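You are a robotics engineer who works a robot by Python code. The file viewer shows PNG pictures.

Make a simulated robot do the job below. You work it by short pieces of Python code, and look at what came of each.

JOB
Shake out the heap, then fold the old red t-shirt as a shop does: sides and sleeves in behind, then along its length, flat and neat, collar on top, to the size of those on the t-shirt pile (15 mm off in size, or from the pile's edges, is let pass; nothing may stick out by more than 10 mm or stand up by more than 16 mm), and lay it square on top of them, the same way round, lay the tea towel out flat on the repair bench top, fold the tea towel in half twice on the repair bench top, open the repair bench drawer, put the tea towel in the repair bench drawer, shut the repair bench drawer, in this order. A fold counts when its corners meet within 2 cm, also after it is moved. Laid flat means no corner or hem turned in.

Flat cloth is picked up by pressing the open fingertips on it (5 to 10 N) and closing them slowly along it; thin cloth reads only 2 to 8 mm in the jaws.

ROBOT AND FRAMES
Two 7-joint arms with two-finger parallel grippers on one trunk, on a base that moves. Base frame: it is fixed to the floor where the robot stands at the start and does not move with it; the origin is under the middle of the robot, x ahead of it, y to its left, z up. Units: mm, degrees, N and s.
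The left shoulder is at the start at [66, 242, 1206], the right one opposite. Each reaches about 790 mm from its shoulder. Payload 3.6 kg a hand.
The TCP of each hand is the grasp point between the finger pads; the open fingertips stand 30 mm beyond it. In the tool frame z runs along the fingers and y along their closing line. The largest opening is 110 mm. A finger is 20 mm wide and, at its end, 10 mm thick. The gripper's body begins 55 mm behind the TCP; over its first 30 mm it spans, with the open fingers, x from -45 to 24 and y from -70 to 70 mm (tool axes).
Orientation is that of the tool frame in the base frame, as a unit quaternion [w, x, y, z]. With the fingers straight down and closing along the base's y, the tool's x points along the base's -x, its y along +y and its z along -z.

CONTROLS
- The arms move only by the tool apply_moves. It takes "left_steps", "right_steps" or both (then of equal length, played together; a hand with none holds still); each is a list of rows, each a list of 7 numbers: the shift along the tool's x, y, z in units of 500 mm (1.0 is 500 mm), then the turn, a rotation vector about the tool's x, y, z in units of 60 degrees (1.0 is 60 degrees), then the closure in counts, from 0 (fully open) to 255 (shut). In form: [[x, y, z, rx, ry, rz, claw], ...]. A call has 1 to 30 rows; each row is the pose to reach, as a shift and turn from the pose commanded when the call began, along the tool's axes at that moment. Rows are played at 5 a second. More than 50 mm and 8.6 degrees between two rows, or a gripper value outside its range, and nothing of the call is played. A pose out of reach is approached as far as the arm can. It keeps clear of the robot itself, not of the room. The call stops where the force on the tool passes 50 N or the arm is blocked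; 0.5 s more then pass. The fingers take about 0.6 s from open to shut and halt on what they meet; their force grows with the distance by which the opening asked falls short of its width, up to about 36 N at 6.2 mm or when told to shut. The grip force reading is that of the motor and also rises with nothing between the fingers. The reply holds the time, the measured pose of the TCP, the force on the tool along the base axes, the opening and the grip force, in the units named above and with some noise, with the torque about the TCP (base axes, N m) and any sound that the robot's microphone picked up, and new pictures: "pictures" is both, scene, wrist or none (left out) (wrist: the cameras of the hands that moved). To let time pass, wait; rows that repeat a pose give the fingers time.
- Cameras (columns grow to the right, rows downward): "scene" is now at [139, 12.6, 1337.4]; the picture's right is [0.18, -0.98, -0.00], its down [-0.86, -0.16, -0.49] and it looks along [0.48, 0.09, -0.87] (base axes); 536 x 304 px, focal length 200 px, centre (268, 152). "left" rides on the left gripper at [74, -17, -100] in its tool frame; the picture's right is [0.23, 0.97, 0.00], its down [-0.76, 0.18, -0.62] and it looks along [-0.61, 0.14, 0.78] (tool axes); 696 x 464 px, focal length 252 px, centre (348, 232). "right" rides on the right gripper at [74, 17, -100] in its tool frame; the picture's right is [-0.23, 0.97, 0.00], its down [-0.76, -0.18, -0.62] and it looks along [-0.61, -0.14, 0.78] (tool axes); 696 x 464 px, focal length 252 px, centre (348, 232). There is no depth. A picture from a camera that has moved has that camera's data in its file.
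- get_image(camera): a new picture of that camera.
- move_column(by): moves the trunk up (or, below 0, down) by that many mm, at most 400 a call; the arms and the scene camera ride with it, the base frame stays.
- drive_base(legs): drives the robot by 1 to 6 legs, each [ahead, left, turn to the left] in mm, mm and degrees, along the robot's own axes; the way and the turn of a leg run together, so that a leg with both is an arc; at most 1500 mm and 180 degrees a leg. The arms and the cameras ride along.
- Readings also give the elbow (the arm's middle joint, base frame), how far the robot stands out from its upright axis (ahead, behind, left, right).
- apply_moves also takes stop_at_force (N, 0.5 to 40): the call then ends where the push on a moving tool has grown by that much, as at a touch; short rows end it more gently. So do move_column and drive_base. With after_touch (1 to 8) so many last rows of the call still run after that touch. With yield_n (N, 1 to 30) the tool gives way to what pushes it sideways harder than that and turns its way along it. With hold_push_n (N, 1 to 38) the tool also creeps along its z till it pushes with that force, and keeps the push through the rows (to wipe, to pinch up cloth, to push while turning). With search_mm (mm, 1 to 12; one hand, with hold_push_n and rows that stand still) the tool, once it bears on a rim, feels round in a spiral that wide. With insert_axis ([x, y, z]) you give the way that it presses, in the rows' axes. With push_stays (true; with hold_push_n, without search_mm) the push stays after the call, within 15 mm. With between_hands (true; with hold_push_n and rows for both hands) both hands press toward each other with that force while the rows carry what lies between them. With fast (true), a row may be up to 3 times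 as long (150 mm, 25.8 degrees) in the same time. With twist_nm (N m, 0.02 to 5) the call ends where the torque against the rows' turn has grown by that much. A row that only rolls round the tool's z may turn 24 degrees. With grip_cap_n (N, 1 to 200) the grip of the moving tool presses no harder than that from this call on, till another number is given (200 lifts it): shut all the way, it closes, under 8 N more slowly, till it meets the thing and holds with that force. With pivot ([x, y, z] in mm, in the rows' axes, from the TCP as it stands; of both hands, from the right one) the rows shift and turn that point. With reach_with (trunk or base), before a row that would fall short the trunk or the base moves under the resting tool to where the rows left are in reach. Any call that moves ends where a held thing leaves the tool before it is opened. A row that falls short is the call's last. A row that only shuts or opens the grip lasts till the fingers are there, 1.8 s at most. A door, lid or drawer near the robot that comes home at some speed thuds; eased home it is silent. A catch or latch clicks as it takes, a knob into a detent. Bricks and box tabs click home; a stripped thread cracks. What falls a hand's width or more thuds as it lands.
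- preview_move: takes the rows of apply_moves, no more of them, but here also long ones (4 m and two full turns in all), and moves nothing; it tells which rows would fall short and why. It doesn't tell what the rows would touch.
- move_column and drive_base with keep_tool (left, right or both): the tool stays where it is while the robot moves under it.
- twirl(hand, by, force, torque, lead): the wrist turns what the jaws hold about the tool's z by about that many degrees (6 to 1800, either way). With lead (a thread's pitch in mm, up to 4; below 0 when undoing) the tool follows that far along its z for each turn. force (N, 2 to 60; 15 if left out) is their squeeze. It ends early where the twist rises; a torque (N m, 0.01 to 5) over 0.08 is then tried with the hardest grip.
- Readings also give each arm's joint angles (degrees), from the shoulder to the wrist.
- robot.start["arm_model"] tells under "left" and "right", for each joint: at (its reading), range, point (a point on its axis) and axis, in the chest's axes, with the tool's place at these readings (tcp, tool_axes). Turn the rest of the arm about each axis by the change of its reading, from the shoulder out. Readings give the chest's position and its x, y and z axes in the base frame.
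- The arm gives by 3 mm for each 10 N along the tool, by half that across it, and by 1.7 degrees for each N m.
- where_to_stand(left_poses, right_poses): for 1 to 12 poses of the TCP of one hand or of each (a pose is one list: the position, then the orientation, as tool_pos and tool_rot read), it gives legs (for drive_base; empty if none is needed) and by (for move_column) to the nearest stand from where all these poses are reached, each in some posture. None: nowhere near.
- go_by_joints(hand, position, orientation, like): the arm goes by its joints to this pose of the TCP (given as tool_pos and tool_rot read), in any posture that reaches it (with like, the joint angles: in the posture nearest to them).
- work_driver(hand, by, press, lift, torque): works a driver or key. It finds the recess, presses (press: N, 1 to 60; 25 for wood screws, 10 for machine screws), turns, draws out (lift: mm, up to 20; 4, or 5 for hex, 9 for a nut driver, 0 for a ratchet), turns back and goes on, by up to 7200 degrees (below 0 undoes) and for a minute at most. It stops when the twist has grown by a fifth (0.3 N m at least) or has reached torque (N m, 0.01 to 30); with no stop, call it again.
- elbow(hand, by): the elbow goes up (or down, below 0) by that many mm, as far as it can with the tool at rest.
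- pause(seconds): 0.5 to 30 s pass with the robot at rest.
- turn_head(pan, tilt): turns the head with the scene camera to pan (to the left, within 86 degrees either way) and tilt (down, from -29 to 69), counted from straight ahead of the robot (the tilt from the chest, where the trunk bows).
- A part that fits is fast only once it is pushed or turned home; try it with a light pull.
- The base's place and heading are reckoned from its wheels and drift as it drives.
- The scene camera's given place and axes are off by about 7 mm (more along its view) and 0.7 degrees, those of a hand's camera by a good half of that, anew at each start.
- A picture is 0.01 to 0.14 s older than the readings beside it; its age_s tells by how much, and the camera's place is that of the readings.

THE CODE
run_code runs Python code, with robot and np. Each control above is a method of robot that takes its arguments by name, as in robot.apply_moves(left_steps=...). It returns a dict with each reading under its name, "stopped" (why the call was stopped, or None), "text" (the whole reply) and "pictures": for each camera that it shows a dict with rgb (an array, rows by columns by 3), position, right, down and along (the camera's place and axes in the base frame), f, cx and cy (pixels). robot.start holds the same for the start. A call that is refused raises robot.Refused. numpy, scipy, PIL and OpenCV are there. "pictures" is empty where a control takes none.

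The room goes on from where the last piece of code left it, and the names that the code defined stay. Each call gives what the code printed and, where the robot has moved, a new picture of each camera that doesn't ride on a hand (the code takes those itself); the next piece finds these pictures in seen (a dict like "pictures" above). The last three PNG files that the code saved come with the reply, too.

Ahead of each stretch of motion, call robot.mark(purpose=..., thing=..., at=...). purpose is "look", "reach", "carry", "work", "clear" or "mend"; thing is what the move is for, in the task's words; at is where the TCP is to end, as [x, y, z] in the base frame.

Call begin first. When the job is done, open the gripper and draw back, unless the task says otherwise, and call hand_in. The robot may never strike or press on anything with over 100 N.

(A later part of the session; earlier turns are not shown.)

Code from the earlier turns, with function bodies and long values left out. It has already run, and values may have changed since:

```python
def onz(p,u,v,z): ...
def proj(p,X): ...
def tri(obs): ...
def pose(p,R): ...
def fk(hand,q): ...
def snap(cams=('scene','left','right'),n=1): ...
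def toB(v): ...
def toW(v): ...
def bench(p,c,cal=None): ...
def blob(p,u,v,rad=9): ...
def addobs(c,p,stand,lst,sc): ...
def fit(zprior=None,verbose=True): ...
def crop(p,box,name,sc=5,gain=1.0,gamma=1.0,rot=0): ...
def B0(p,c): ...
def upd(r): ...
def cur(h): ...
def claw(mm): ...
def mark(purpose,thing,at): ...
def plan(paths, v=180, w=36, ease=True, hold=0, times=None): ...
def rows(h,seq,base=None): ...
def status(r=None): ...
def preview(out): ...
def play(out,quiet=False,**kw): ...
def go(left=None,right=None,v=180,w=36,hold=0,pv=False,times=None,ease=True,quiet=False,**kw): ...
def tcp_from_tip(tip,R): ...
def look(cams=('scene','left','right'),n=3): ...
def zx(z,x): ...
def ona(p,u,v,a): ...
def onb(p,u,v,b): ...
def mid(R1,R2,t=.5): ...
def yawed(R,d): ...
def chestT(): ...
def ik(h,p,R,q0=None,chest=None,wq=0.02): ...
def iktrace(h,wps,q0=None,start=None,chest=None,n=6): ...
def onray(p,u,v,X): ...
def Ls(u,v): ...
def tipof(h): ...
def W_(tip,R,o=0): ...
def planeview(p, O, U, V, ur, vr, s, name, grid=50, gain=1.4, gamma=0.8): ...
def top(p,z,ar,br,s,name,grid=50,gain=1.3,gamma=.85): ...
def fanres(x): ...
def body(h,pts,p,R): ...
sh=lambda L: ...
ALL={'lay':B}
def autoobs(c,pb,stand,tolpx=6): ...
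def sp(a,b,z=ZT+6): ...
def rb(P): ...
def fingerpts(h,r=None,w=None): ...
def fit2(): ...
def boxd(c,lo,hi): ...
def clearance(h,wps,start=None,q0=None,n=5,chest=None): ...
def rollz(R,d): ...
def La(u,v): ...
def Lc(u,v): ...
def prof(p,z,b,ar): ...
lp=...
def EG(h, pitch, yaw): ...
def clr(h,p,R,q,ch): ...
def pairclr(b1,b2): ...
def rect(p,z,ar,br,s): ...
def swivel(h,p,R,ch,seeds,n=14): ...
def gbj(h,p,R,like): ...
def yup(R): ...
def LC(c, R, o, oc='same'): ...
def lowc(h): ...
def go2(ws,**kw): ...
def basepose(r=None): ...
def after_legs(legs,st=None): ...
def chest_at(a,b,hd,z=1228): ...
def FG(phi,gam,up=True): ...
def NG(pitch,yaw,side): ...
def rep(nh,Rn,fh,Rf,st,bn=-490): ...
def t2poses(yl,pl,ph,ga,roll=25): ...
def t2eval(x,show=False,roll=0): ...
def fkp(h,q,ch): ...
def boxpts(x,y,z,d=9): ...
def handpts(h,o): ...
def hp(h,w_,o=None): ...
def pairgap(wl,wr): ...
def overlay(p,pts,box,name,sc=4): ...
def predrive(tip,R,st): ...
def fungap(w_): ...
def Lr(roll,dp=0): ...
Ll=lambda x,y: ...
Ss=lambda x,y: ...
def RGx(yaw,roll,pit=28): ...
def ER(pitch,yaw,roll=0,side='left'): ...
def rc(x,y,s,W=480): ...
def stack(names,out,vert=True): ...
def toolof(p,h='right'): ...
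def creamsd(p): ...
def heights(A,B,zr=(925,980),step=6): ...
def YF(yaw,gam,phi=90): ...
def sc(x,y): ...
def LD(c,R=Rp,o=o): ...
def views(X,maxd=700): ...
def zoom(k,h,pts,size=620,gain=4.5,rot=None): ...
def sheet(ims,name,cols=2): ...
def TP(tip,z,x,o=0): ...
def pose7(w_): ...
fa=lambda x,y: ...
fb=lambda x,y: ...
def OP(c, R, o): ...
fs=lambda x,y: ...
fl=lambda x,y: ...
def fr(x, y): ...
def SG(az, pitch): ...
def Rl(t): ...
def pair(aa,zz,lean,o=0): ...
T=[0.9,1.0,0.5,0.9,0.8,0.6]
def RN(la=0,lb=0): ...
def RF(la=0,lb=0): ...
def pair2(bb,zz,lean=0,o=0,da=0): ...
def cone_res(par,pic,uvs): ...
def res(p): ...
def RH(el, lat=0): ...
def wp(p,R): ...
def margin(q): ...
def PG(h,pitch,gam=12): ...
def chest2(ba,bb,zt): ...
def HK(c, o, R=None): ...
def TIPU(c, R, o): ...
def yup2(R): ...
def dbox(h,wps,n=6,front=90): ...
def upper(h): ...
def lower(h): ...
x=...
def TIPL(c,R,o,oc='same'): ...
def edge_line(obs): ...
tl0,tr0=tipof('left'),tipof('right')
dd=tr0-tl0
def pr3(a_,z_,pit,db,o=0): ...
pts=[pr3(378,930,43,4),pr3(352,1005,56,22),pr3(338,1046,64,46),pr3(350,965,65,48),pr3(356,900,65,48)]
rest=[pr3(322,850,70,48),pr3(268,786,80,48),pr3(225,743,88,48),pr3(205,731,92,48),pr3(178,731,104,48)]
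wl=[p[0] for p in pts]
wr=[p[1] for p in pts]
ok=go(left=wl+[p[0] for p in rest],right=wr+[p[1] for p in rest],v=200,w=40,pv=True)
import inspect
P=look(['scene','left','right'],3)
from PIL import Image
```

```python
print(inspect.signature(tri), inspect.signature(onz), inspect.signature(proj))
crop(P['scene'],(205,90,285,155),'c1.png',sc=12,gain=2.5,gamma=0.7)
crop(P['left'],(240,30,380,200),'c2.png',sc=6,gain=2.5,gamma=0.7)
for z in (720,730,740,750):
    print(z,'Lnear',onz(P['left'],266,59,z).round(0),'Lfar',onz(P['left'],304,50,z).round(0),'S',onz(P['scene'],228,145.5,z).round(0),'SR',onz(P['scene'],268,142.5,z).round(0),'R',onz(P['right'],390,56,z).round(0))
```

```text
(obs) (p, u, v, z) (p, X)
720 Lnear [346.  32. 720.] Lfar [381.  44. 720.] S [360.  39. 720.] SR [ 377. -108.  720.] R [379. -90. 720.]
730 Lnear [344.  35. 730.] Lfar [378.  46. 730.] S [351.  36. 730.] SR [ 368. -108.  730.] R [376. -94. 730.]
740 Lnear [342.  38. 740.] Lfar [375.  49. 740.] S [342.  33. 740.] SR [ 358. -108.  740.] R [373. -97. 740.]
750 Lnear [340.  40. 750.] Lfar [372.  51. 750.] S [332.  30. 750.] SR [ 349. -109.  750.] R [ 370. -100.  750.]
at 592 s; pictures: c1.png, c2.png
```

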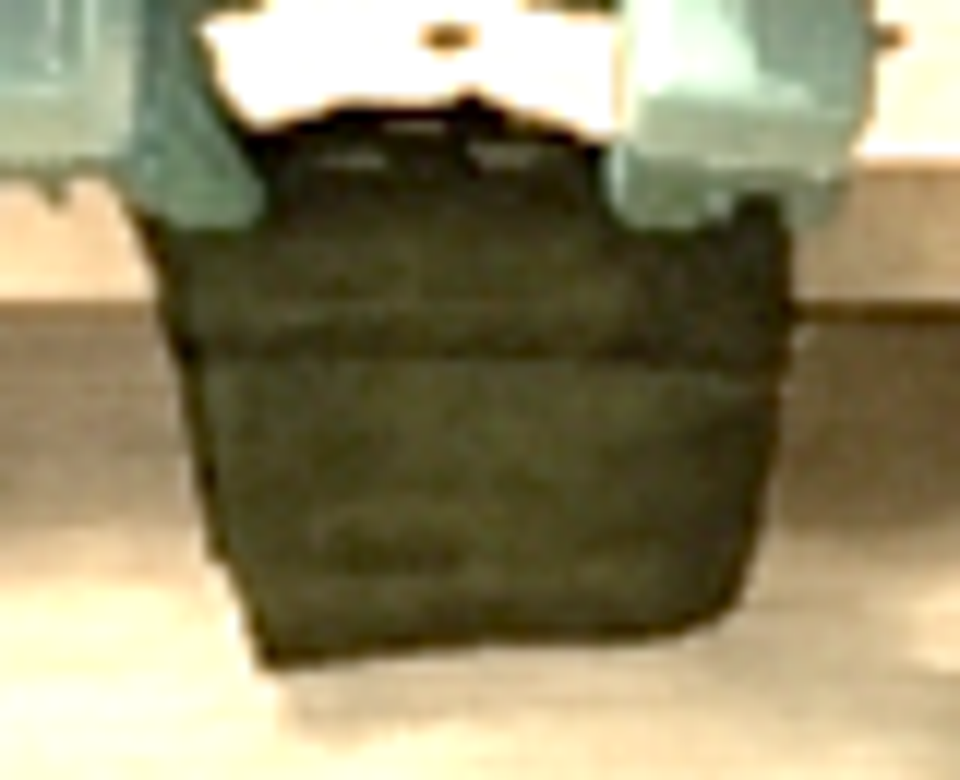

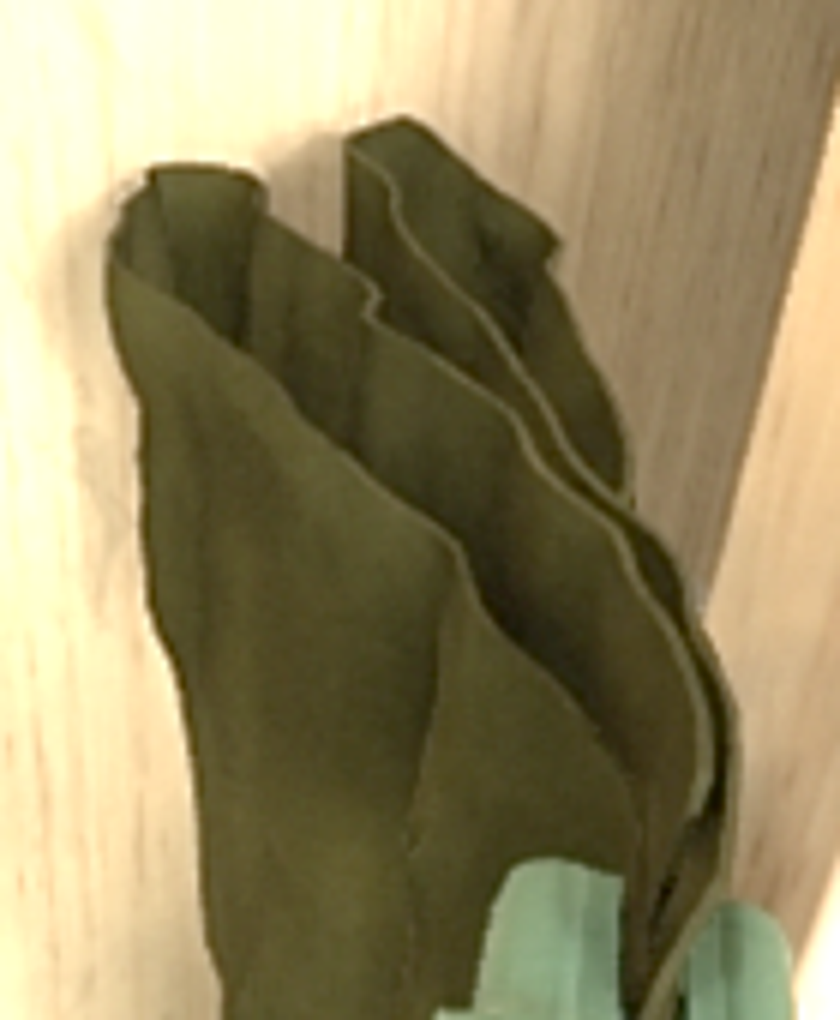

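```python
pth=[pr3(370,890,65,48),pr3(364,880,66,48),pr3(316,868,72,48),pr3(266,820,80,48),pr3(235,790,86,48),pr3(210,760,92,48),pr3(197,732,98,48)]
L=[p[0] for p in pth];Rr=[p[1] for p in pth]
ok=go(left=L,right=Rr,v=90,pv=True,quiet=True)
print(ok['text'][:400])
print(dbox('left',L),dbox('right',Rr))
for a_,z_,p_ in [(197,732,92),(197,732,95),(197,732,98),(197,732,102),(180,732,104),(175,732,108),(170,732,112),(210,760,92),(235,790,86)]:
    w=pr3(a_,z_,p_,48)
    try: print(a_,z_,p_,dbox('left',L[:-1]+[w[0]]),dbox('right',Rr[:-1]+[w[1]]))
    except Exception as e: print(e)
```

```text
[210. -87. 795.] [  91.    6.  -97.   69. -114.   81.  130.] 0.0 elb [  70. -368. 1044.] drawer front 27
right [202. -87. 766.] [  87.    2.  -97.   56. -107.   86.  118.] 0.0 elb [  64. -343. 1024.] drawer front 22
197 732 102 None None
left [357.  24. 917.] [  75.   15.  -41.   71.   75. -108.  -25.] 0.0 elb [ 41. 183. 986.] drawer front 110
left [352.  24. 907.] [  74.   15.  -41.   72.   75. -109.  -24.] 0.0 elb [ 38. 185. 981.] drawer front 106
left [307.  24. 896.] [  70.   19.  -42.   81.   85. -119.  -13.] 0.0 elb [ 27. 202. 967.] drawer front 98
left [261.  24. 849.] [  65.   22.  -44.   86.   92. -123.   -7.] 0.0 elb [  8. 216. 944.] drawer front 85
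left [233.  24. 820.] [  62.   23.  -46.   87.   96. -125.   -4.] 0.0 elb [ -2. 221. 933.] drawer front 53
left [211.  24. 790.] [  60.   23.  -47.   85.  100. -126.   -3.] 0.0 elb [-10. 221. 924.] drawer front 26
left [187.  24. 761.] [  60.   21.  -50.   77.  110. -130.   -1.] 0.0 elb [ -6. 213. 923.] drawer front 10
right [356. -87. 922.] [ 102.   -0.  -94.   51. -120.   73.  122.] 0.0 elb [  76. -333. 1107.] drawer front 180
right [351. -87. 912.] [ 102.    0.  -95.   52. -120.   73.  123.] 0.0 elb [  76. -336. 1103.] drawer front 175
right [305. -87. 902.] [ 102.    5.  -95.   64. -120.   77.  128.] 0.0 elb [  77. -359. 1104.] drawer front 141
right [259. -87. 855.] [  98.    7.  -96.   70. -118.   79.  132.] 0.0 elb [  76. -370. 1080.] drawer front 87
right [231. -87. 825.] [  95.    7.  -97.   71. -116.   80.  132.] 0.0 elb [  73. -372. 1063.] drawer front 55
right [210. -87. 795.] [  91.    6.  -97.   69. -114.   81.  130.] 0.0 elb [  70. -368. 1044.] drawer front 27
right [186. -87. 766.] [  87.    3.  -97.   60. -106.   87.  120.] 0.0 elb [  64. -351. 1023.] drawer front 9
180 732 104 None None
left [357.  24. 917.] [  75.   15.  -41.   71.   75. -108.  -25.] 0.0 elb [ 41. 183. 986.] drawer front 110
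left [352.  24. 907.] [  74.   15.  -41.   72.   75. -109.  -24.] 0.0 elb [ 38. 185. 981.] drawer front 106
left [307.  24. 896.] [  70.   19.  -42.   81.   85. -119.  -13.] 0.0 elb [ 27. 202. 967.] drawer front 98
left [261.  24. 849.] [  65.   22.  -44.   86.   92. -123.   -7.] 0.0 elb [  8. 216. 944.] drawer front 85
left [233.  24. 820.] [  62.   23.  -46.   87.   96. -125.   -4.] 0.0 elb [ -2. 221. 933.] drawer front 53
left [211.  24. 790.] [  60.   23.  -47.   85.  100. -126.   -3.] 0.0 elb [-10. 221. 924.] drawer front 26
left [184.  24. 760.] [  62.   21.  -52.   74.  114. -133.    1.] 0.0 elb [ -0. 208. 928.] drawer front 13
right [356. -87. 922.] [ 102.   -0.  -94.   51. -120.   73.  122.] 0.0 elb [  76. -333. 1107.] drawer front 180
right [351. -87. 912.] [ 102.    0.  -95.   52. -120.   73.  123.] 0.0 elb [  76. -336. 1103.] drawer front 175
right [305. -87. 902.] [ 102.    5.  -95.   64. -120.   77.  128.] 0.0 elb [  77. -359. 1104.] drawer front 141
right [259. -87. 855.] [  98.    7.  -96.   70. -118.   79.  132.] 0.0 elb [  76. -370. 1080.] drawer front 87
right [231. -87. 825.] [  95.    7.  -97.   71. -116.   80.  132.] 0.0 elb [  73. -372. 1063.] drawer front 55
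right [210. -87. 795.] [  91.    6.  -97.   69. -114.   81.  130.] 0.0 elb [  70. -368. 1044.] drawer front 27
right [183. -87. 766.] [  87.    1.  -97.   55. -104.   90.  116.] 0.0 elb [  63. -342. 1021.] drawer front 12
175 732 108 None None
left [357.  24. 917.] [  75.   15.  -41.   71.   75. -108.  -25.] 0.0 elb [ 41. 183. 986.] drawer front 110
left [352.  24. 907.] [  74.   15.  -41.   72.   75. -109.  -24.] 0.0 elb [ 38. 185. 981.] drawer front 106
left [307.  24. 896.] [  70.   19.  -42.   81.   85. -119.  -13.] 0.0 elb [ 27. 202. 967.] drawer front 98
left [261.  24. 849.] [  65.   22.  -44.   86.   92. -123.   -7.] 0.0 elb [  8. 216. 944.] drawer front 85
left [233.  24. 820.] [  62.   23.  -46.   87.   96. -125.   -4.] 0.0 elb [ -2. 221. 933.] drawer front 53
left [211.  24. 790.] [  60.   23.  -47.   85.  100. -126.   -3.] 0.0 elb [-10. 221. 924.] drawer front 26
left [181.  24. 760.] [  64.   20.  -53.   70.  119. -135.    2.] 0.0 elb [  5. 203. 934.] drawer front 16
right [356. -87. 922.] [ 102.   -0.  -94.   51. -120.   73.  122.] 0.0 elb [  76. -333. 1107.] drawer front 180
right [351. -87. 912.] [ 102.    0.  -95.   52. -120.   73.  123.] 0.0 elb [  76. -336. 1103.] drawer front 175
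right [305. -87. 902.] [ 102.    5.  -95.   64. -120.   77.  128.] 0.0 elb [  77. -359. 1104.] drawer front 141
right [259. -87. 855.] [  98.    7.  -96.   70. -118.   79.  132.] 0.0 elb [  76. -370. 1080.] drawer front 87
right [231. -87. 825.] [  95.    7.  -97.   71. -116.   80.  132.] 0.0 elb [  73. -372. 1063.] drawer front 55
right [210. -87. 795.] [  91.    6.  -97.   69. -114.   81.  130.] 0.0 elb [  70. -368. 1044.] drawer front 27
right [179. -87. 765.] [  86.   -0.  -97.   50. -102.   94.  112.] 0.0 elb [  62. -331. 1019.] drawer front 15
170 732 112 None None
left [357.  24. 917.] [  75.   15.  -41.   71.   75. -108.  -25.] 0.0 elb [ 41. 183. 986.] drawer front 110
left [352.  24. 907.] [  74.   15.  -41.   72.   75. -109.  -24.] 0.0 elb [ 38. 185. 981.] drawer front 106
left [307.  24. 896.] [  70.   19.  -42.   81.   85. -119.  -13.] 0.0 elb [ 27. 202. 967.] drawer front 98
left [261.  24. 849.] [  65.   22.  -44.   86.   92. -123.   -7.] 0.0 elb [  8. 216. 944.] drawer front 85
left [233.  24. 820.] [  62.   23.  -46.   87.   96. -125.   -4.] 0.0 elb [ -2. 221. 933.] drawer front 53
left [211.  24. 790.] [  60.   23.  -47.   85.  100. -126.   -3.] 0.0 elb [-10. 221. 924.] drawer front 26
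left [211.  24. 790.] [  60.   23.  -47.   85.  100. -126.   -3.] 0.0 elb [-10. 221. 924.] drawer front 26
right [356. -87. 922.] [ 102.   -0.  -94.   51. -120.   73.  122.] 0.0 elb [  76. -333. 1107.] drawer front 180
right [351. -87. 912.] [ 102.    0.  -95.   52. -120.   73.  123.] 0.0 elb [  76. -336. 1103.] drawer front 175
right [305. -87. 902.] [ 102.    5.  -95.   64. -120.   77.  128.] 0.0 elb [  77. -359. 1104.] drawer front 141
right [259. -87. 855.] [  98.    7.  -96.   70. -118.   79.  132.] 0.0 elb [  76. -370. 1080.] drawer front 87
right [231. -87. 825.] [  95.    7.  -97.   71. -116.   80.  132.] 0.0 elb [  73. -372. 1063.] drawer front 55
right [210. -87. 795.] [  91.    6.  -97.   69. -114.   81.  130.] 0.0 elb [  70. -368. 1044.] drawer front 27
right [210. -87. 795.] [  91.    6.  -97.   69. -114.   81.  130.] 0.0 elb [  70. -368. 1044.] drawer front 27
210 760 92 None None
left [357.  24. 917.] [  75.   15.  -41.   71.   75. -108.  -25.] 0.0 elb [ 41. 183. 986.] drawer front 110
left [352.  24. 907.] [  74.   15.  -41.   72.   75. -109.  -24.] 0.0 elb [ 38. 185. 981.] drawer front 106
left [307.  24. 896.] [  70.   19.  -42.   81.   85. -119.  -13.] 0.0 elb [ 27. 202. 967.] drawer front 98
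left [261.  24. 849.] [  65.   22.  -44.   86.   92. -123.   -7.] 0.0 elb [  8. 216. 944.] drawer front 85
left [233.  24. 820.] [  62.   23.  -46.   87.   96. -125.   -4.] 0.0 elb [ -2. 221. 933.] drawer front 53
left [211.  24. 790.] [  60.   23.  -47.   85.  100. -126.   -3.] 0.0 elb [-10. 221. 924.] drawer front 26
left [233.  24. 820.] [  62.   23.  -46.   87.   96. -125.   -4.] 0.0 elb [ -2. 221. 933.] drawer front 31
right [356. -87. 922.] [ 102.   -0.  -94.   51. -120.   73.  122.] 0.0 elb [  76. -333. 1107.] drawer front 180
right [351. -87. 912.] [ 102.    0.  -95.   52. -120.   73.  123.] 0.0 elb [  76. -336. 1103.] drawer front 175
right [305. -87. 902.] [ 102.    5.  -95.   64. -120.   77.  128.] 0.0 elb [  77. -359. 1104.] drawer front 141
right [259. -87. 855.] [  98.    7.  -96.   70. -118.   79.  132.] 0.0 elb [  76. -370. 1080.] drawer front 87
right [231. -87. 825.] [  95.    7.  -97.   71. -116.   80.  132.] 0.0 elb [  73. -372. 1063.] drawer front 55
right [210. -87. 795.] [  91.    6.  -97.   69. -114.   81.  130.] 0.0 elb [  70. -368. 1044.] drawer front 27
right [231. -87. 825.] [  95.    7.  -97.   71. -116.   80.  132.] 0.0 elb [  73. -372. 1063.] drawer front 32
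235 790 86 None None
at 592 s; pictures: scene
```

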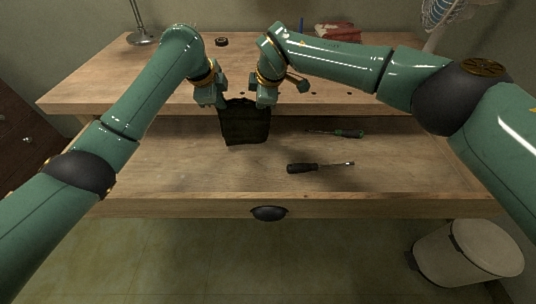

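```python
print(ok['text'][:600])
print([j['range'] for j in robot.start['arm_model']['left']['joints']] if 'joints' in robot.start['arm_model']['left'] else robot.start['arm_model']['left'])
import io,contextlib
def qdbox(h,wps):
    s=io.StringIO()
    with contextlib.redirect_stdout(s): dbox(h,wps)
    return [l.split('drawer front')[-1].strip() for l in s.getvalue().strip().split('\n')]
print(qdbox('left',L),qdbox('right',Rr))
ok=go(left=L+[pr3(175,732,108,48)[0]],right=Rr+[pr3(175,732,108,48)[1]],v=90,pv=True,quiet=True)
print(ok['text'][:600])
```

```text
every row is in reach
{'at': [118.23, 24.05, -92.16, 86.09, 149.9, -120.59, 103.77], 'range': [[-66.0, 170.0], [-23.0, 147.0], [-147.0, 147.0], [2.0, 144.0], [-164.0, 164.0], [-164.0, 164.0], [-172.0, 172.0]], 'point': [[19.4, 173.8, 0.2], [19.4, 241.8, 0.2], [94.6, 280.0, 40.6], [281.3, 342.4, 139.7], [343.6, 274.7, 169.4], [427.9, 101.8, 206.3], [435.0, 101.8, 151.8]], 'axis': [[0.0, -1.0, 0.0001], [-0.4734, 0.0001, 0.8808], [-0.8044, -0.4076, -0.4323], [0.4595, 0.0343, -0.8875], [-0.4305, 0.8826, -0.1888], [-0.897, 0.2122, 0.3879], [-0.1287, 0.0004, 0.9917]], 'slides': [False, False, False, False, False, False, False], 'tcp': [452.4, 101.8, 17.9], 'tool_axes': [[-0.9917, 0.0069, -0.1287], [0.0069, 1.0, 0.0005], [0.1287, -0.0004, -0.9917]]}
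['110', '106', '98', '85', '53', '26', '16'] ['180', '175', '141', '87', '55', '27', '14']
rows 16
PREVIEW every row is in reach
every row is in reach
at 592 s; pictures: scene
```

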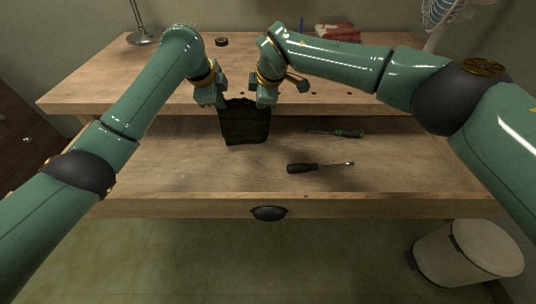

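```python
mark('carry','tea towel',[262,24,849])
r=go(left=L[:4],right=Rr[:4],v=85)
P=look(['scene','left','right'],3)
crop(P['scene'],(195,85,305,195),'c1.png',sc=8,gain=2.2,gamma=0.7)
crop(P['left'],(200,0,560,300),'c2.png',sc=3,gain=2.2,gamma=0.7)
crop(P['right'],(140,0,500,300),'c3.png',sc=3,gain=2.2,gamma=0.7)
```

```text
left [261.1  24.3 848.8] z [ 0.17 -0.14 -0.98] x [ 0.02  0.99 -0.13] F [-0.7  0.7  0.1] w 4.3 g 13.0 elb [  8. 213. 941.] q [  64.   21.  -43.   86.   92. -124.   -6.]
right [259.2 -86.3 854.1] z [ 0.17  0.2  -0.96] x [ 0.03 -0.98 -0.2 ] F [ 0.1  0.6 -0.1] w 4.1 g 35.6 elb [  76. -368. 1084.] q [  99.    6.  -98.   70. -117.   78.  132.]
stopped: None clock 594.3 chest [-256. -123. 1114.] []
at 594 s; pictures: scene, c1.png, c2.png, c3.png
```

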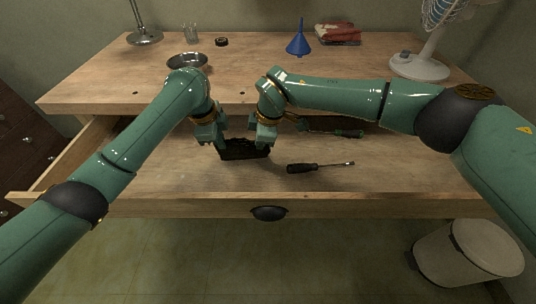

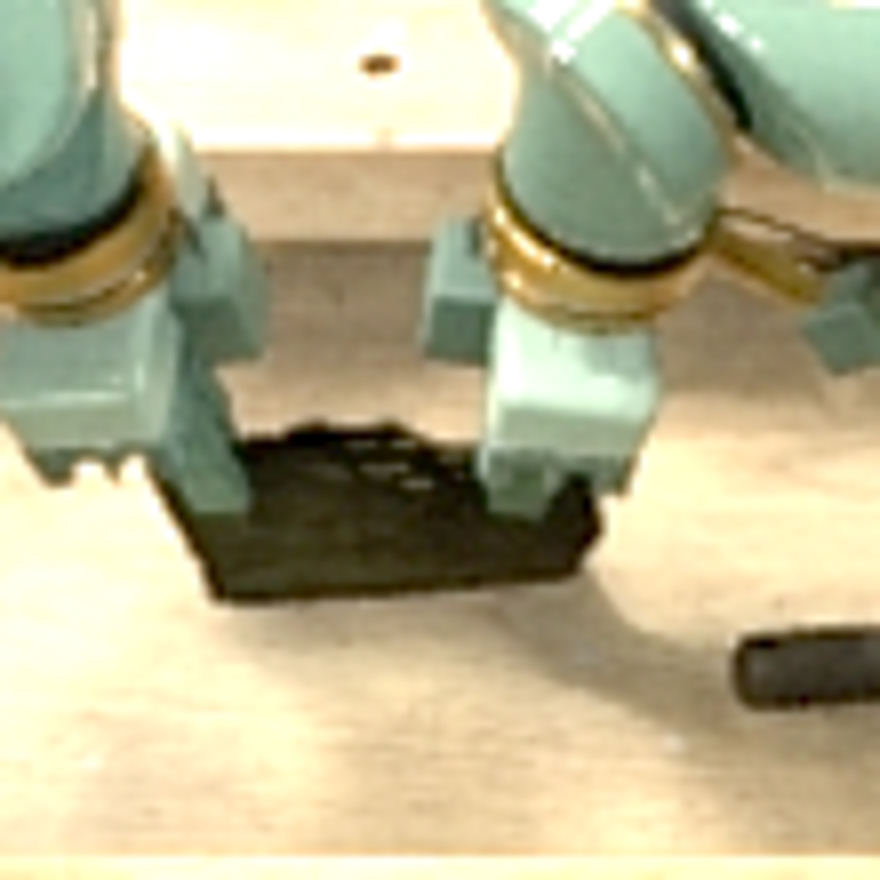

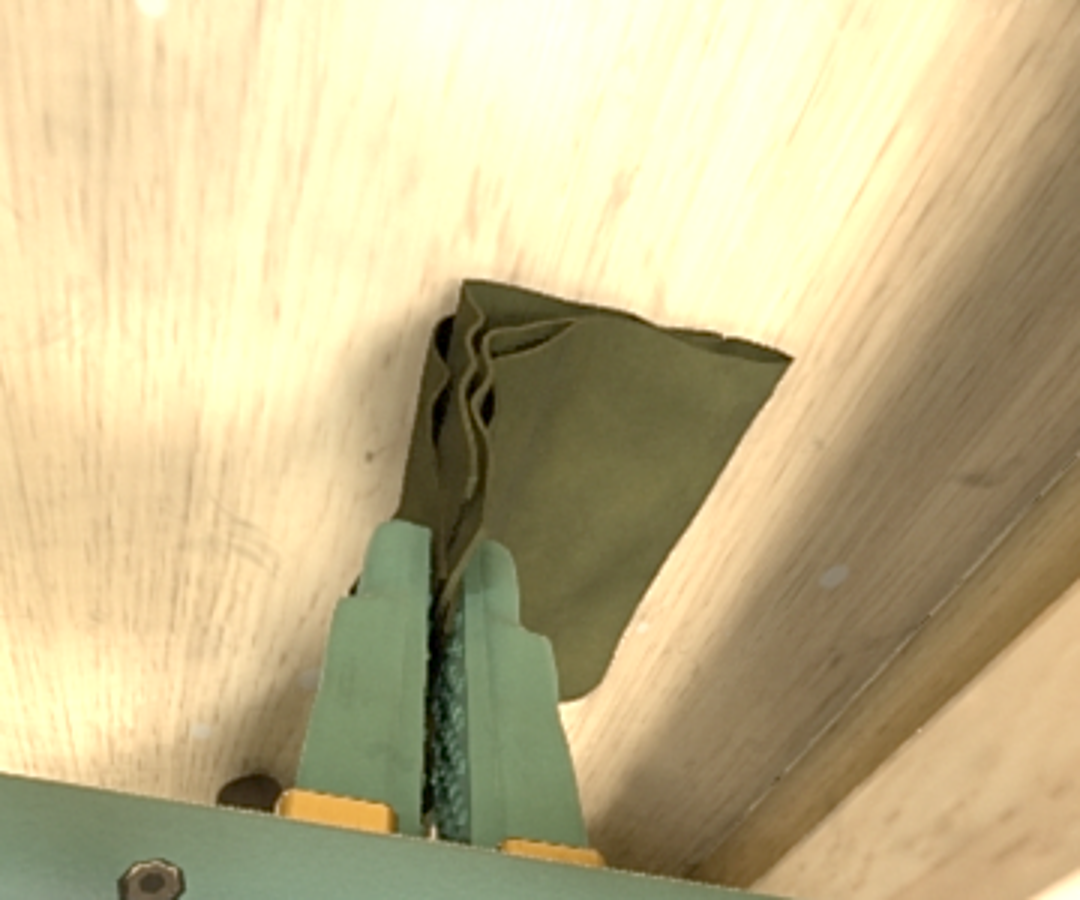

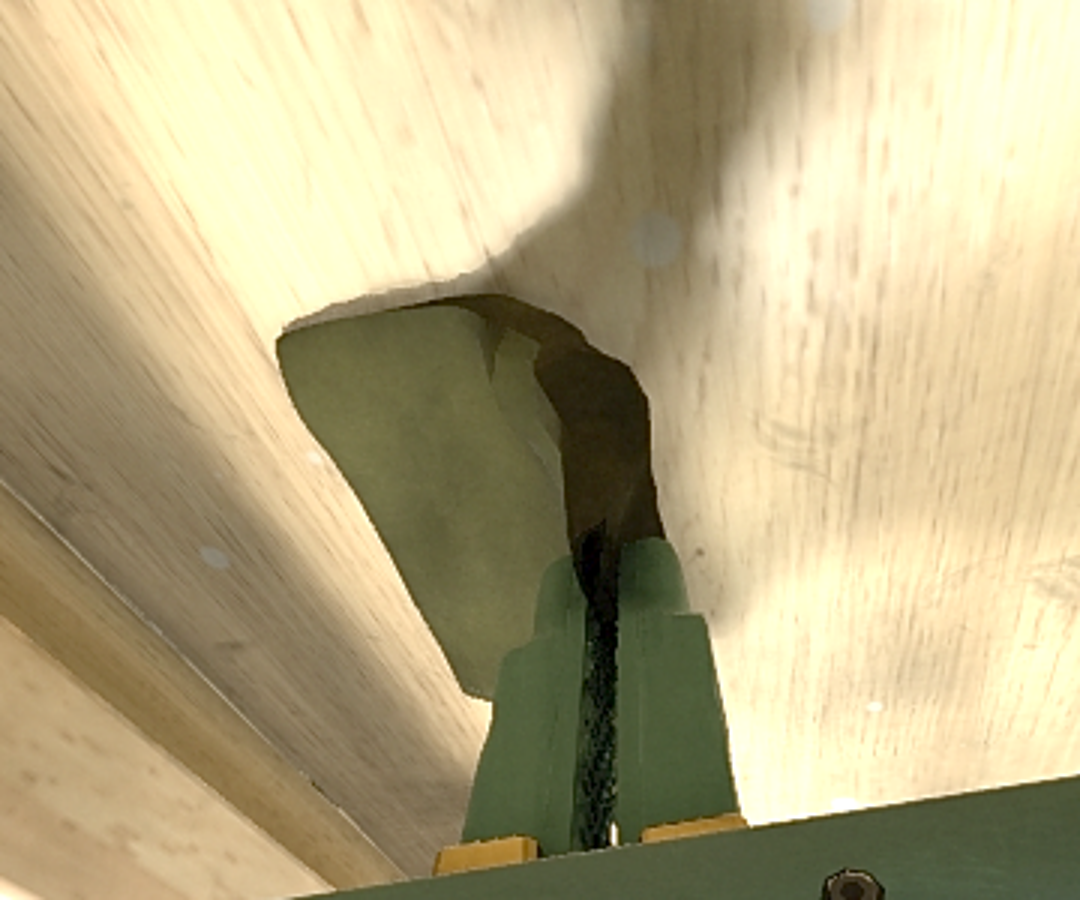

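```python
for z in (720,724,728):
    print(z,'far-left',onz(P['left'],464,119.3,z).round(0),'bend2',onz(P['left'],200+463/3,281/3,z).round(0),'bend1',onz(P['left'],200+440/3,320/3,z).round(0),'far-right',onz(P['right'],140+279/3,340/3,z+4).round(0),'R far-left',onz(P['right'],140+468/3,692/3,z+4).round(0), 'S bend',onz(P['scene'],195+218/8,85+600/8,z).round(0),onz(P['scene'],195+580/8,85+572/8,z).round(0))
print(tri([(P['left'],464,119.3),(P['right'],140+468/3,692/3)]))
top(P['left'],722,(180,440),(-160,100),4,'t1.png',50,2.0,0.7)
top(P['right'],726,(180,440),(-160,100),4,'t2.png',50,2.0,0.7)
```

```text
720 far-left [387.  39. 720.] bend2 [282.  41. 720.] bend1 [278.  30. 720.] far-right [378. -99. 724.] R far-left [387.  69. 724.] S bend [291.  49. 720.] [ 309. -107.  720.]
724 far-left [384.  40. 724.] bend2 [281.  42. 724.] bend1 [277.  32. 724.] far-right [ 375. -101.  728.] R far-left [384.  65. 728.] S bend [288.  48. 724.] [ 306. -107.  724.]
728 far-left [381.  42. 728.] bend2 [280.  44. 728.] bend1 [276.  33. 728.] far-right [ 372. -102.  732.] R far-left [380.  60. 732.] S bend [285.  46. 728.] [ 303. -108.  728.]
(array([371.2047572 ,  46.27778697, 742.76738893]), [0.8, 0.8])
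at 594 s; pictures: t1.png, t2.png
```

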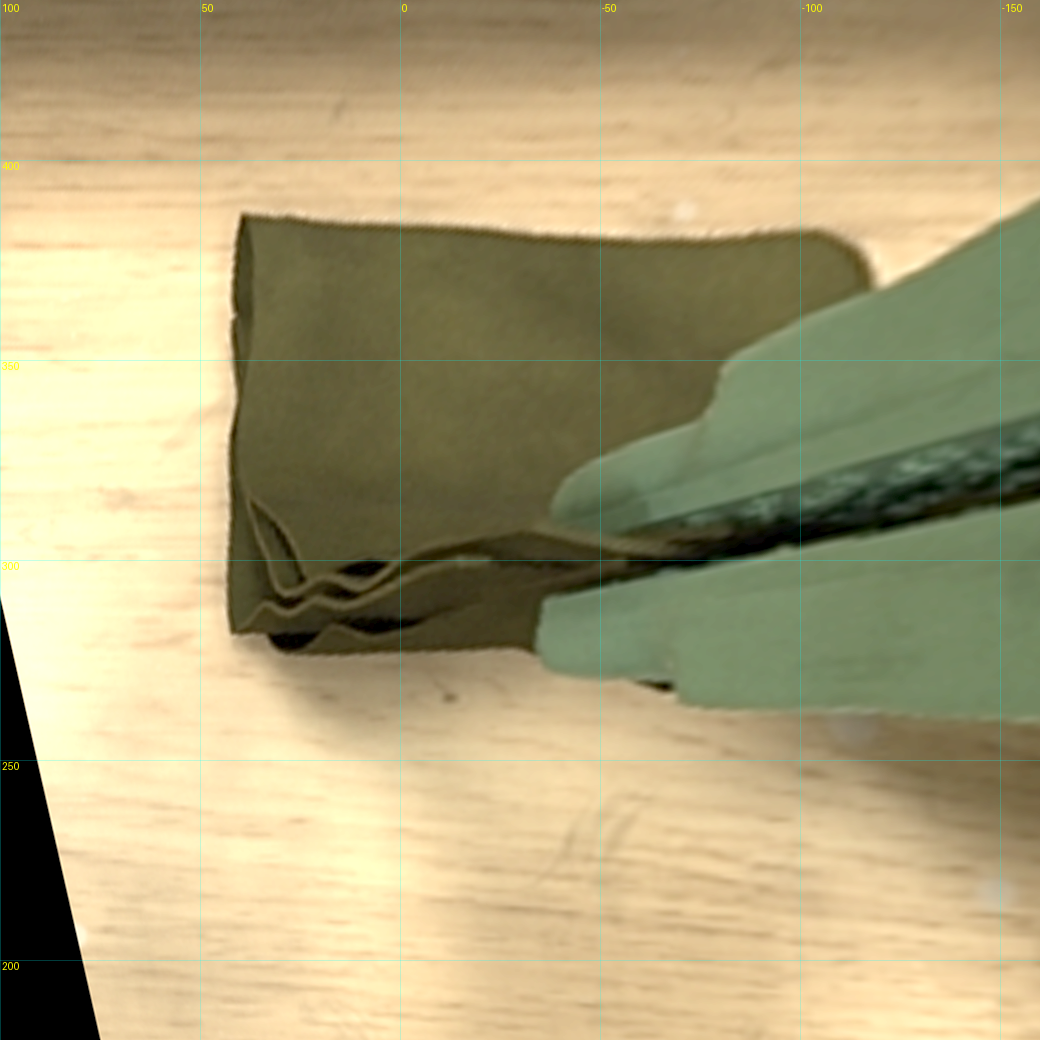

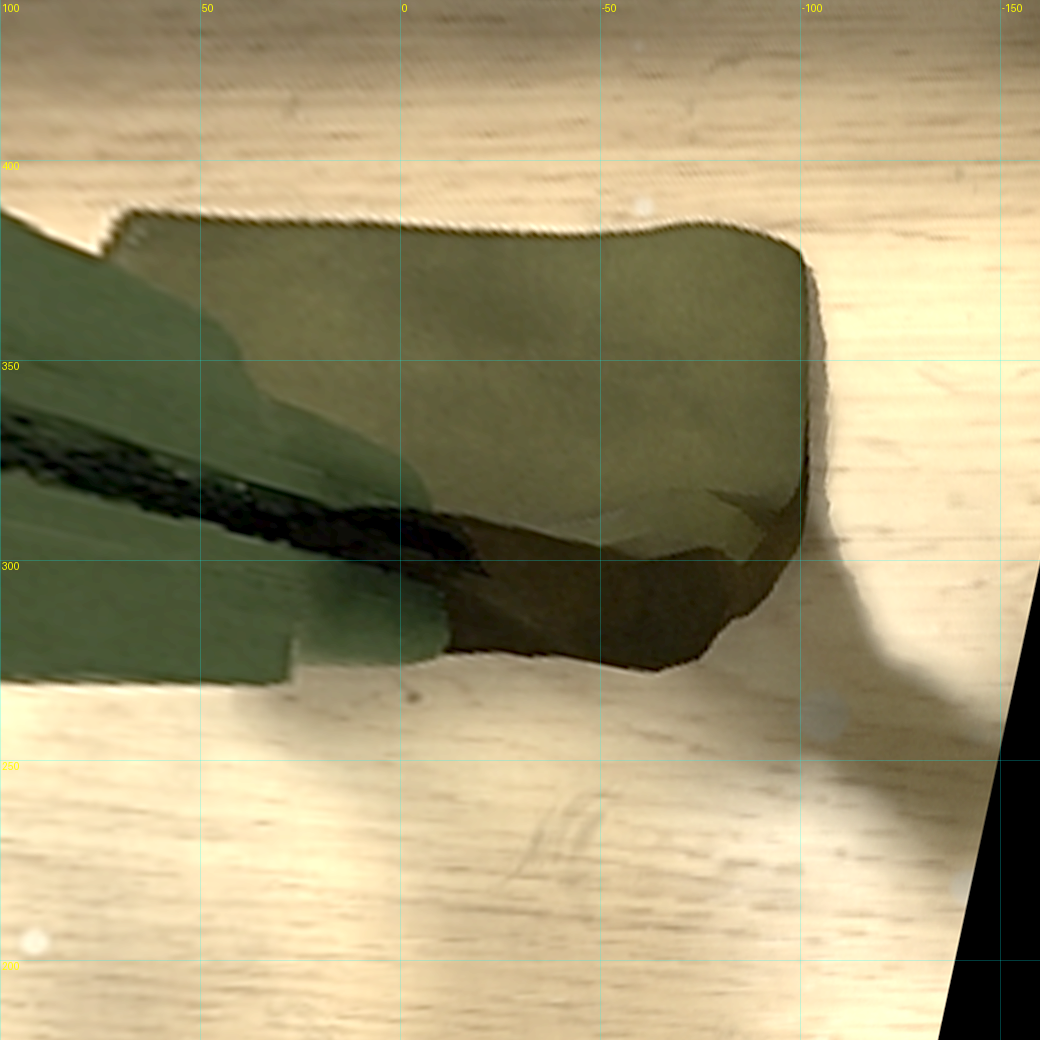

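```python
print(type(ALL),len(ALL))
import cv2
def lastpics(cam,k=6):
    out=[]
    for x in ALL[::-1]:
        d=x[1] if isinstance(x,tuple) else x
        if isinstance(d,dict) and cam in d: out.append(d[cam])
        elif isinstance(x,tuple) and x[0]==cam: out.append(x[1])
        if len(out)>=k: break
    return out
x=ALL[-1]; print(type(x), (x.keys() if isinstance(x,dict) else [type(t) for t in x]))
lp=lastpics('left');print([p['position'] for p in lp])
```

```text
<class 'dict'> 111
Traceback (most recent call last):
  File "code330", line 11, in <module>
    x=ALL[-1]; print(type(x), (x.keys() if isinstance(x,dict) else [type(t) for t in x]))
      ~~~^^^^
KeyError: -1
at 594 s; pictures: none, as the robot has not moved
```

```python
ks=list(ALL.keys());print(ks[-6:])
prev=[ALL[k] for k in ks if isinstance(ALL[k],dict) and 'left' in ALL[k]][-4:]
for p in prev: print(np.round(p['left']['position']))
```

```text
['d2', 'e0', 'e1', 'e2', 'e3', 'e4']
[302.  60. 966.]
[284.  64. 989.]
[306.  60. 924.]
[289.  61. 949.]
at 594 s; pictures: none, as the robot has not moved
```

```python
ALL['f1']=P
pl=P['left'];pc,Rc=cur('left')[:2]
print(pl['position'],pc)
R0=PG('left',65,8);p0=np.array([342.9,24.1,927.5])
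old=dict(pl);T=R0@Rc.T
old['position']=p0+T@(np.array(pl['position'])-pc)
for k in ('right','down','along'): old[k]=T@np.array(pl[k])
im0=np.array(Image.open('v_left.png').resize((696,464),Image.LANCZOS))
old['rgb']=im0
g0=lambda p,z:None
def rect(p,z,ar,br,s=2):
    A,B=np.meshgrid(np.arange(ar[1],ar[0],-1/s),np.arange(br[1],br[0],-1/s),indexing='ij')
    X=np.stack([A,B,np.full_like(A,z)],-1)-np.array(p['position'])
    d=X@np.array(p['along']);u=p['cx']+p['f']*(X@np.array(p['right']))/d;v=p['cy']+p['f']*(X@np.array(p['down']))/d
    g=cv2.cvtColor(p['rgb'],cv2.COLOR_RGB2GRAY).astype(np.float32)
    o=cv2.remap(g,(u-.5).astype(np.float32),(v-.5).astype(np.float32),cv2.INTER_LINEAR)
    return cv2.GaussianBlur(o,(0,0),1.5)-cv2.GaussianBlur(o,(0,0),8)
for z in range(712,742,2):
    a=rect(old,z,(180,270),(-30,120));b=rect(pl,z,(180,270),(-30,120))
    c=rect(P['right'],z+4.5,(182,262),(-115,5));d=rect(pl,z,(180,260),(-120,0))
    print(z,np.corrcoef(a.ravel(),b.ravel())[0,1].round(2),np.corrcoef(c.ravel(),d.ravel())[0,1].round(2))
print(tri([(old,178.5,101.5),(pl,200+370/3,457/3)]))
```

```text
[230.40088735 108.26674317 932.31019706] [261.10907544  24.32654358 848.8       ]
Traceback (most recent call last):
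  File "code332", line 5, in <module>
    old=dict(pl);T=R0@Rc.T
                      ^^^^
AttributeError: 'scipy.spatial.transform._rotation.Rotation' object has no attribute 'T'
at 594 s; pictures: none, as the robot has not moved
```

```python
old=dict(pl);T=(R0*Rc.inv()).as_matrix()
old['position']=p0+T@(np.array(pl['position'])-pc)
for k in ('right','down','along'): old[k]=T@np.array(pl[k])
im0=np.array(Image.open('v_left.png').resize((696,464),Image.LANCZOS))
old['rgb']=im0
def rect(p,z,ar,br,s=2):
    A,B=np.meshgrid(np.arange(ar[1],ar[0],-1/s),np.arange(br[1],br[0],-1/s),indexing='ij')
    X=np.stack([A,B,np.full_like(A,z)],-1)-np.array(p['position'])
    d=X@np.array(p['along']);u=p['cx']+p['f']*(X@np.array(p['right']))/d;v=p['cy']+p['f']*(X@np.array(p['down']))/d
    g=cv2.cvtColor(p['rgb'],cv2.COLOR_RGB2GRAY).astype(np.float32)
    o=cv2.remap(g,(u-.5).astype(np.float32),(v-.5).astype(np.float32),cv2.INTER_LINEAR)
    return cv2.GaussianBlur(o,(0,0),1.5)-cv2.GaussianBlur(o,(0,0),8)
for z in range(712,742,2):
    a=rect(old,z,(180,270),(-30,120));b=rect(pl,z,(180,270),(-30,120))
    c=rect(P['right'],z+4.5,(182,262),(-115,5));d=rect(pl,z,(180,260),(-120,0))
    print(z,np.corrcoef(a.ravel(),b.ravel())[0,1].round(2),np.corrcoef(c.ravel(),d.ravel())[0,1].round(2))
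print(tri([(old,178.5,101.5),(pl,200+370/3,457/3)]))
```

```text
712 0.03 -0.14
714 0.03 -0.14
716 0.04 -0.13
718 0.04 -0.09
720 0.03 0.01
722 0.02 0.21
724 0.01 0.38
726 0.0 0.39
728 -0.0 0.42
730 -0.0 0.45
732 -0.01 0.45
734 -0.01 0.4
736 -0.0 0.35
738 -0.0 0.29
740 -0.0 0.22
(array([266.52293155, -14.25283665, 717.97719831]), [0.5, 0.5])
at 594 s; pictures: none, as the robot has not moved
```

```python
pth=[pr3(238,790,84,48),pr3(217,762,88,48),pr3(205,742,92,48)]
L=[p[0] for p in pth];Rr=[p[1] for p in pth]
print(qdbox('left',L),qdbox('right',Rr))
mark('carry','tea towel',L[-1][0])
r=go(left=L,right=Rr,v=75)
P=look(['scene','left','right'],3);ALL['f2']=P
crop(P['left'],(200,60,600,320),'c2.png',sc=3,gain=2.0,gamma=0.7)
crop(P['right'],(100,60,500,320),'c3.png',sc=3,gain=2.0,gamma=0.7)
crop(P['scene'],(175,85,325,225),'c1.png',sc=6,gain=2.2,gamma=0.7)
```

```text
['52', '26', '15'] ['53', '26', '14']
left [206.1  23.4 771.7] z [-0.03 -0.14 -0.99] x [-0.01  0.99 -0.14] F [-0.4  0.6  0. ] w 4.3 g 12.7 elb [-20. 217. 910.] q [  56.   22.  -45.   86.   96. -125.   -4.]
right [205.  -86.7 776.9] z [-0.03  0.21 -0.98] x [-0.   -0.98 -0.21] F [-0.1  0.5 -0.2] w 4.1 g 35.9 elb [  68. -368. 1036.] q [  90.    6.  -99.   69. -113.   78.  131.]
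stopped: None clock 596.0 chest [-256. -123. 1114.] []
at 596 s; pictures: scene, c2.png, c3.png, c1.png
```

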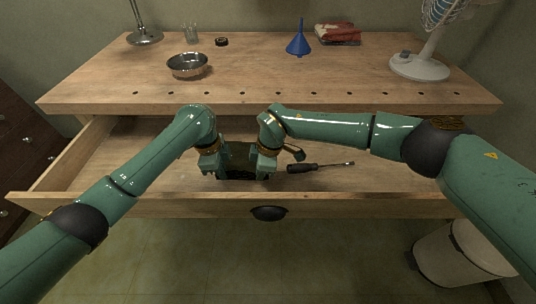

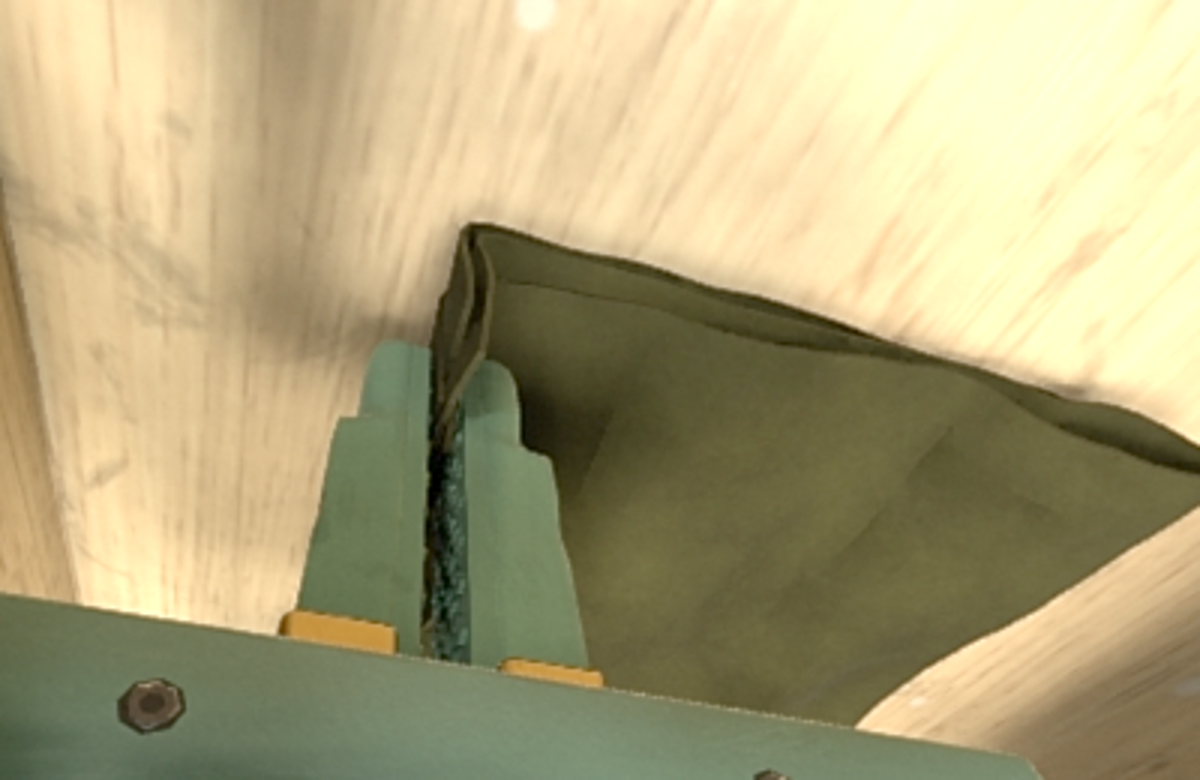

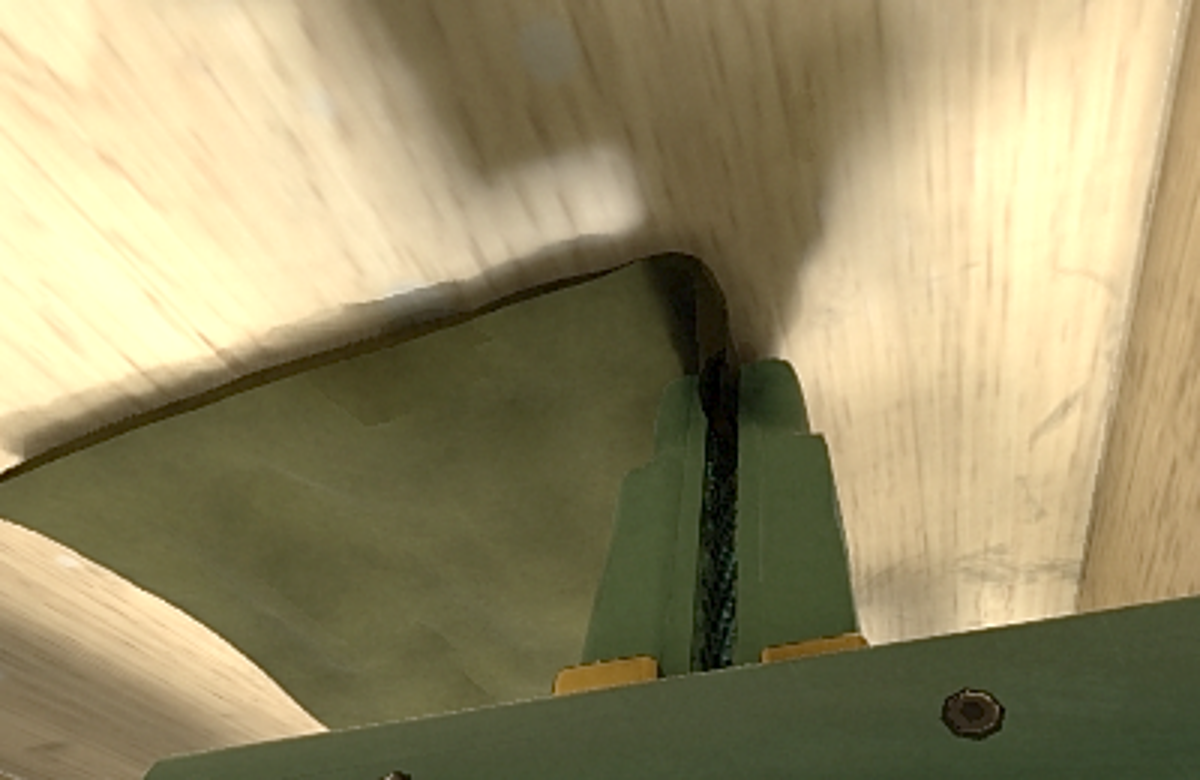

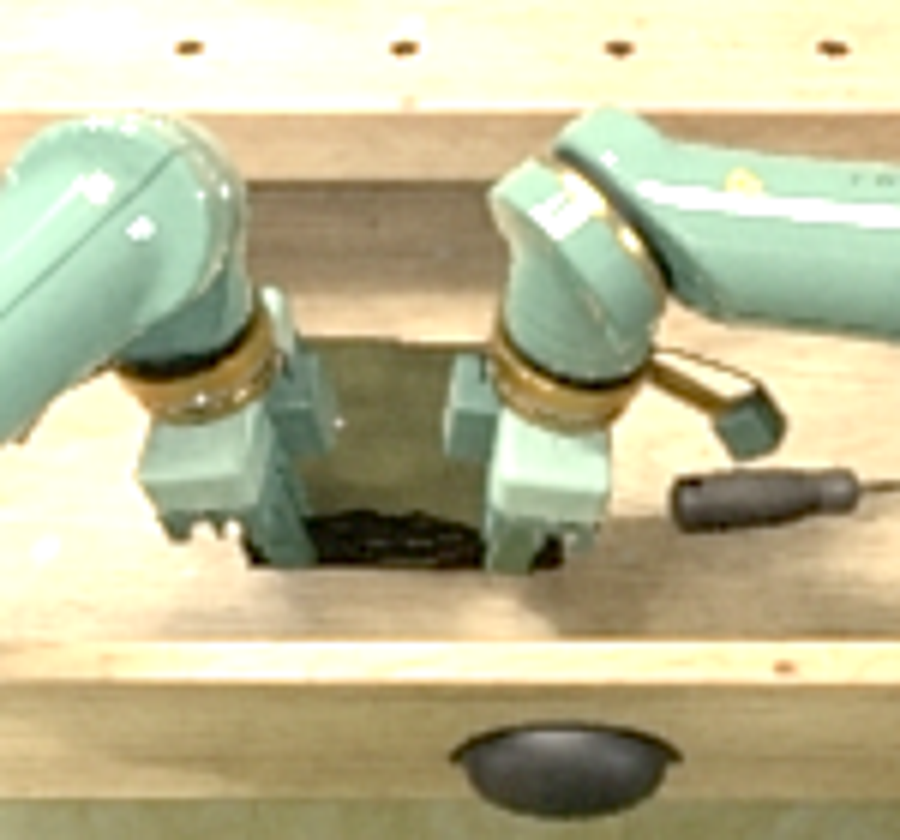

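```python
f1=ALL['f1']
for z in range(714,738,2):
    a=rect(f1['left'],z,(200,340),(60,130));b=rect(P['left'],z,(200,340),(60,130))
    a2=rect(f1['left'],z,(135,185),(-40,70));b2=rect(P['left'],z,(135,185),(-40,70))
    c=rect(f1['right'],z+4,(135,185),(-120,-20));d=rect(P['right'],z+4,(135,185),(-120,-20))
    print(z,[np.corrcoef(x.ravel(),y.ravel())[0,1].round(2) for x,y in ((a,b),(a2,b2),(c,d))])
print(tri([(f1['left'],200+153/3,3/3),(P['left'],200+535/3,60+12/3)]))
print(tri([(f1['right'],140+657/3,238/3),(P['right'],100+548/3,60+50/3)]))
top(P['left'],727,(140,420),(-160,100),4,'t1.png',50,2.0,0.7)
top(P['right'],731,(140,420),(-160,100),4,'t2.png',50,2.0,0.7)
```

```text
714 [np.float64(-0.0), np.float64(0.24), np.float64(0.06)]
716 [np.float64(0.0), np.float64(0.25), np.float64(0.14)]
718 [np.float64(0.01), np.float64(0.25), np.float64(0.23)]
720 [np.float64(0.01), np.float64(0.26), np.float64(0.34)]
722 [np.float64(0.02), np.float64(0.26), np.float64(0.42)]
724 [np.float64(0.02), np.float64(0.25), np.float64(0.47)]
726 [np.float64(0.02), np.float64(0.23), np.float64(0.49)]
728 [np.float64(0.01), np.float64(0.22), np.float64(0.49)]
730 [np.float64(-0.0), np.float64(0.19), np.float64(0.47)]
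732 [np.float64(-0.01), np.float64(0.15), np.float64(0.42)]
734 [np.float64(-0.01), np.float64(0.11), np.float64(0.38)]
736 [np.float64(-0.01), np.float64(0.07), np.float64(0.35)]
(array([205.79292139,  79.44167148, 717.72764879]), [0.4, 0.4])
(array([ 235.08213792, -133.05831456,  750.78826049]), [26.3, 26.3])
at 596 s; pictures: t1.png, t2.png
```

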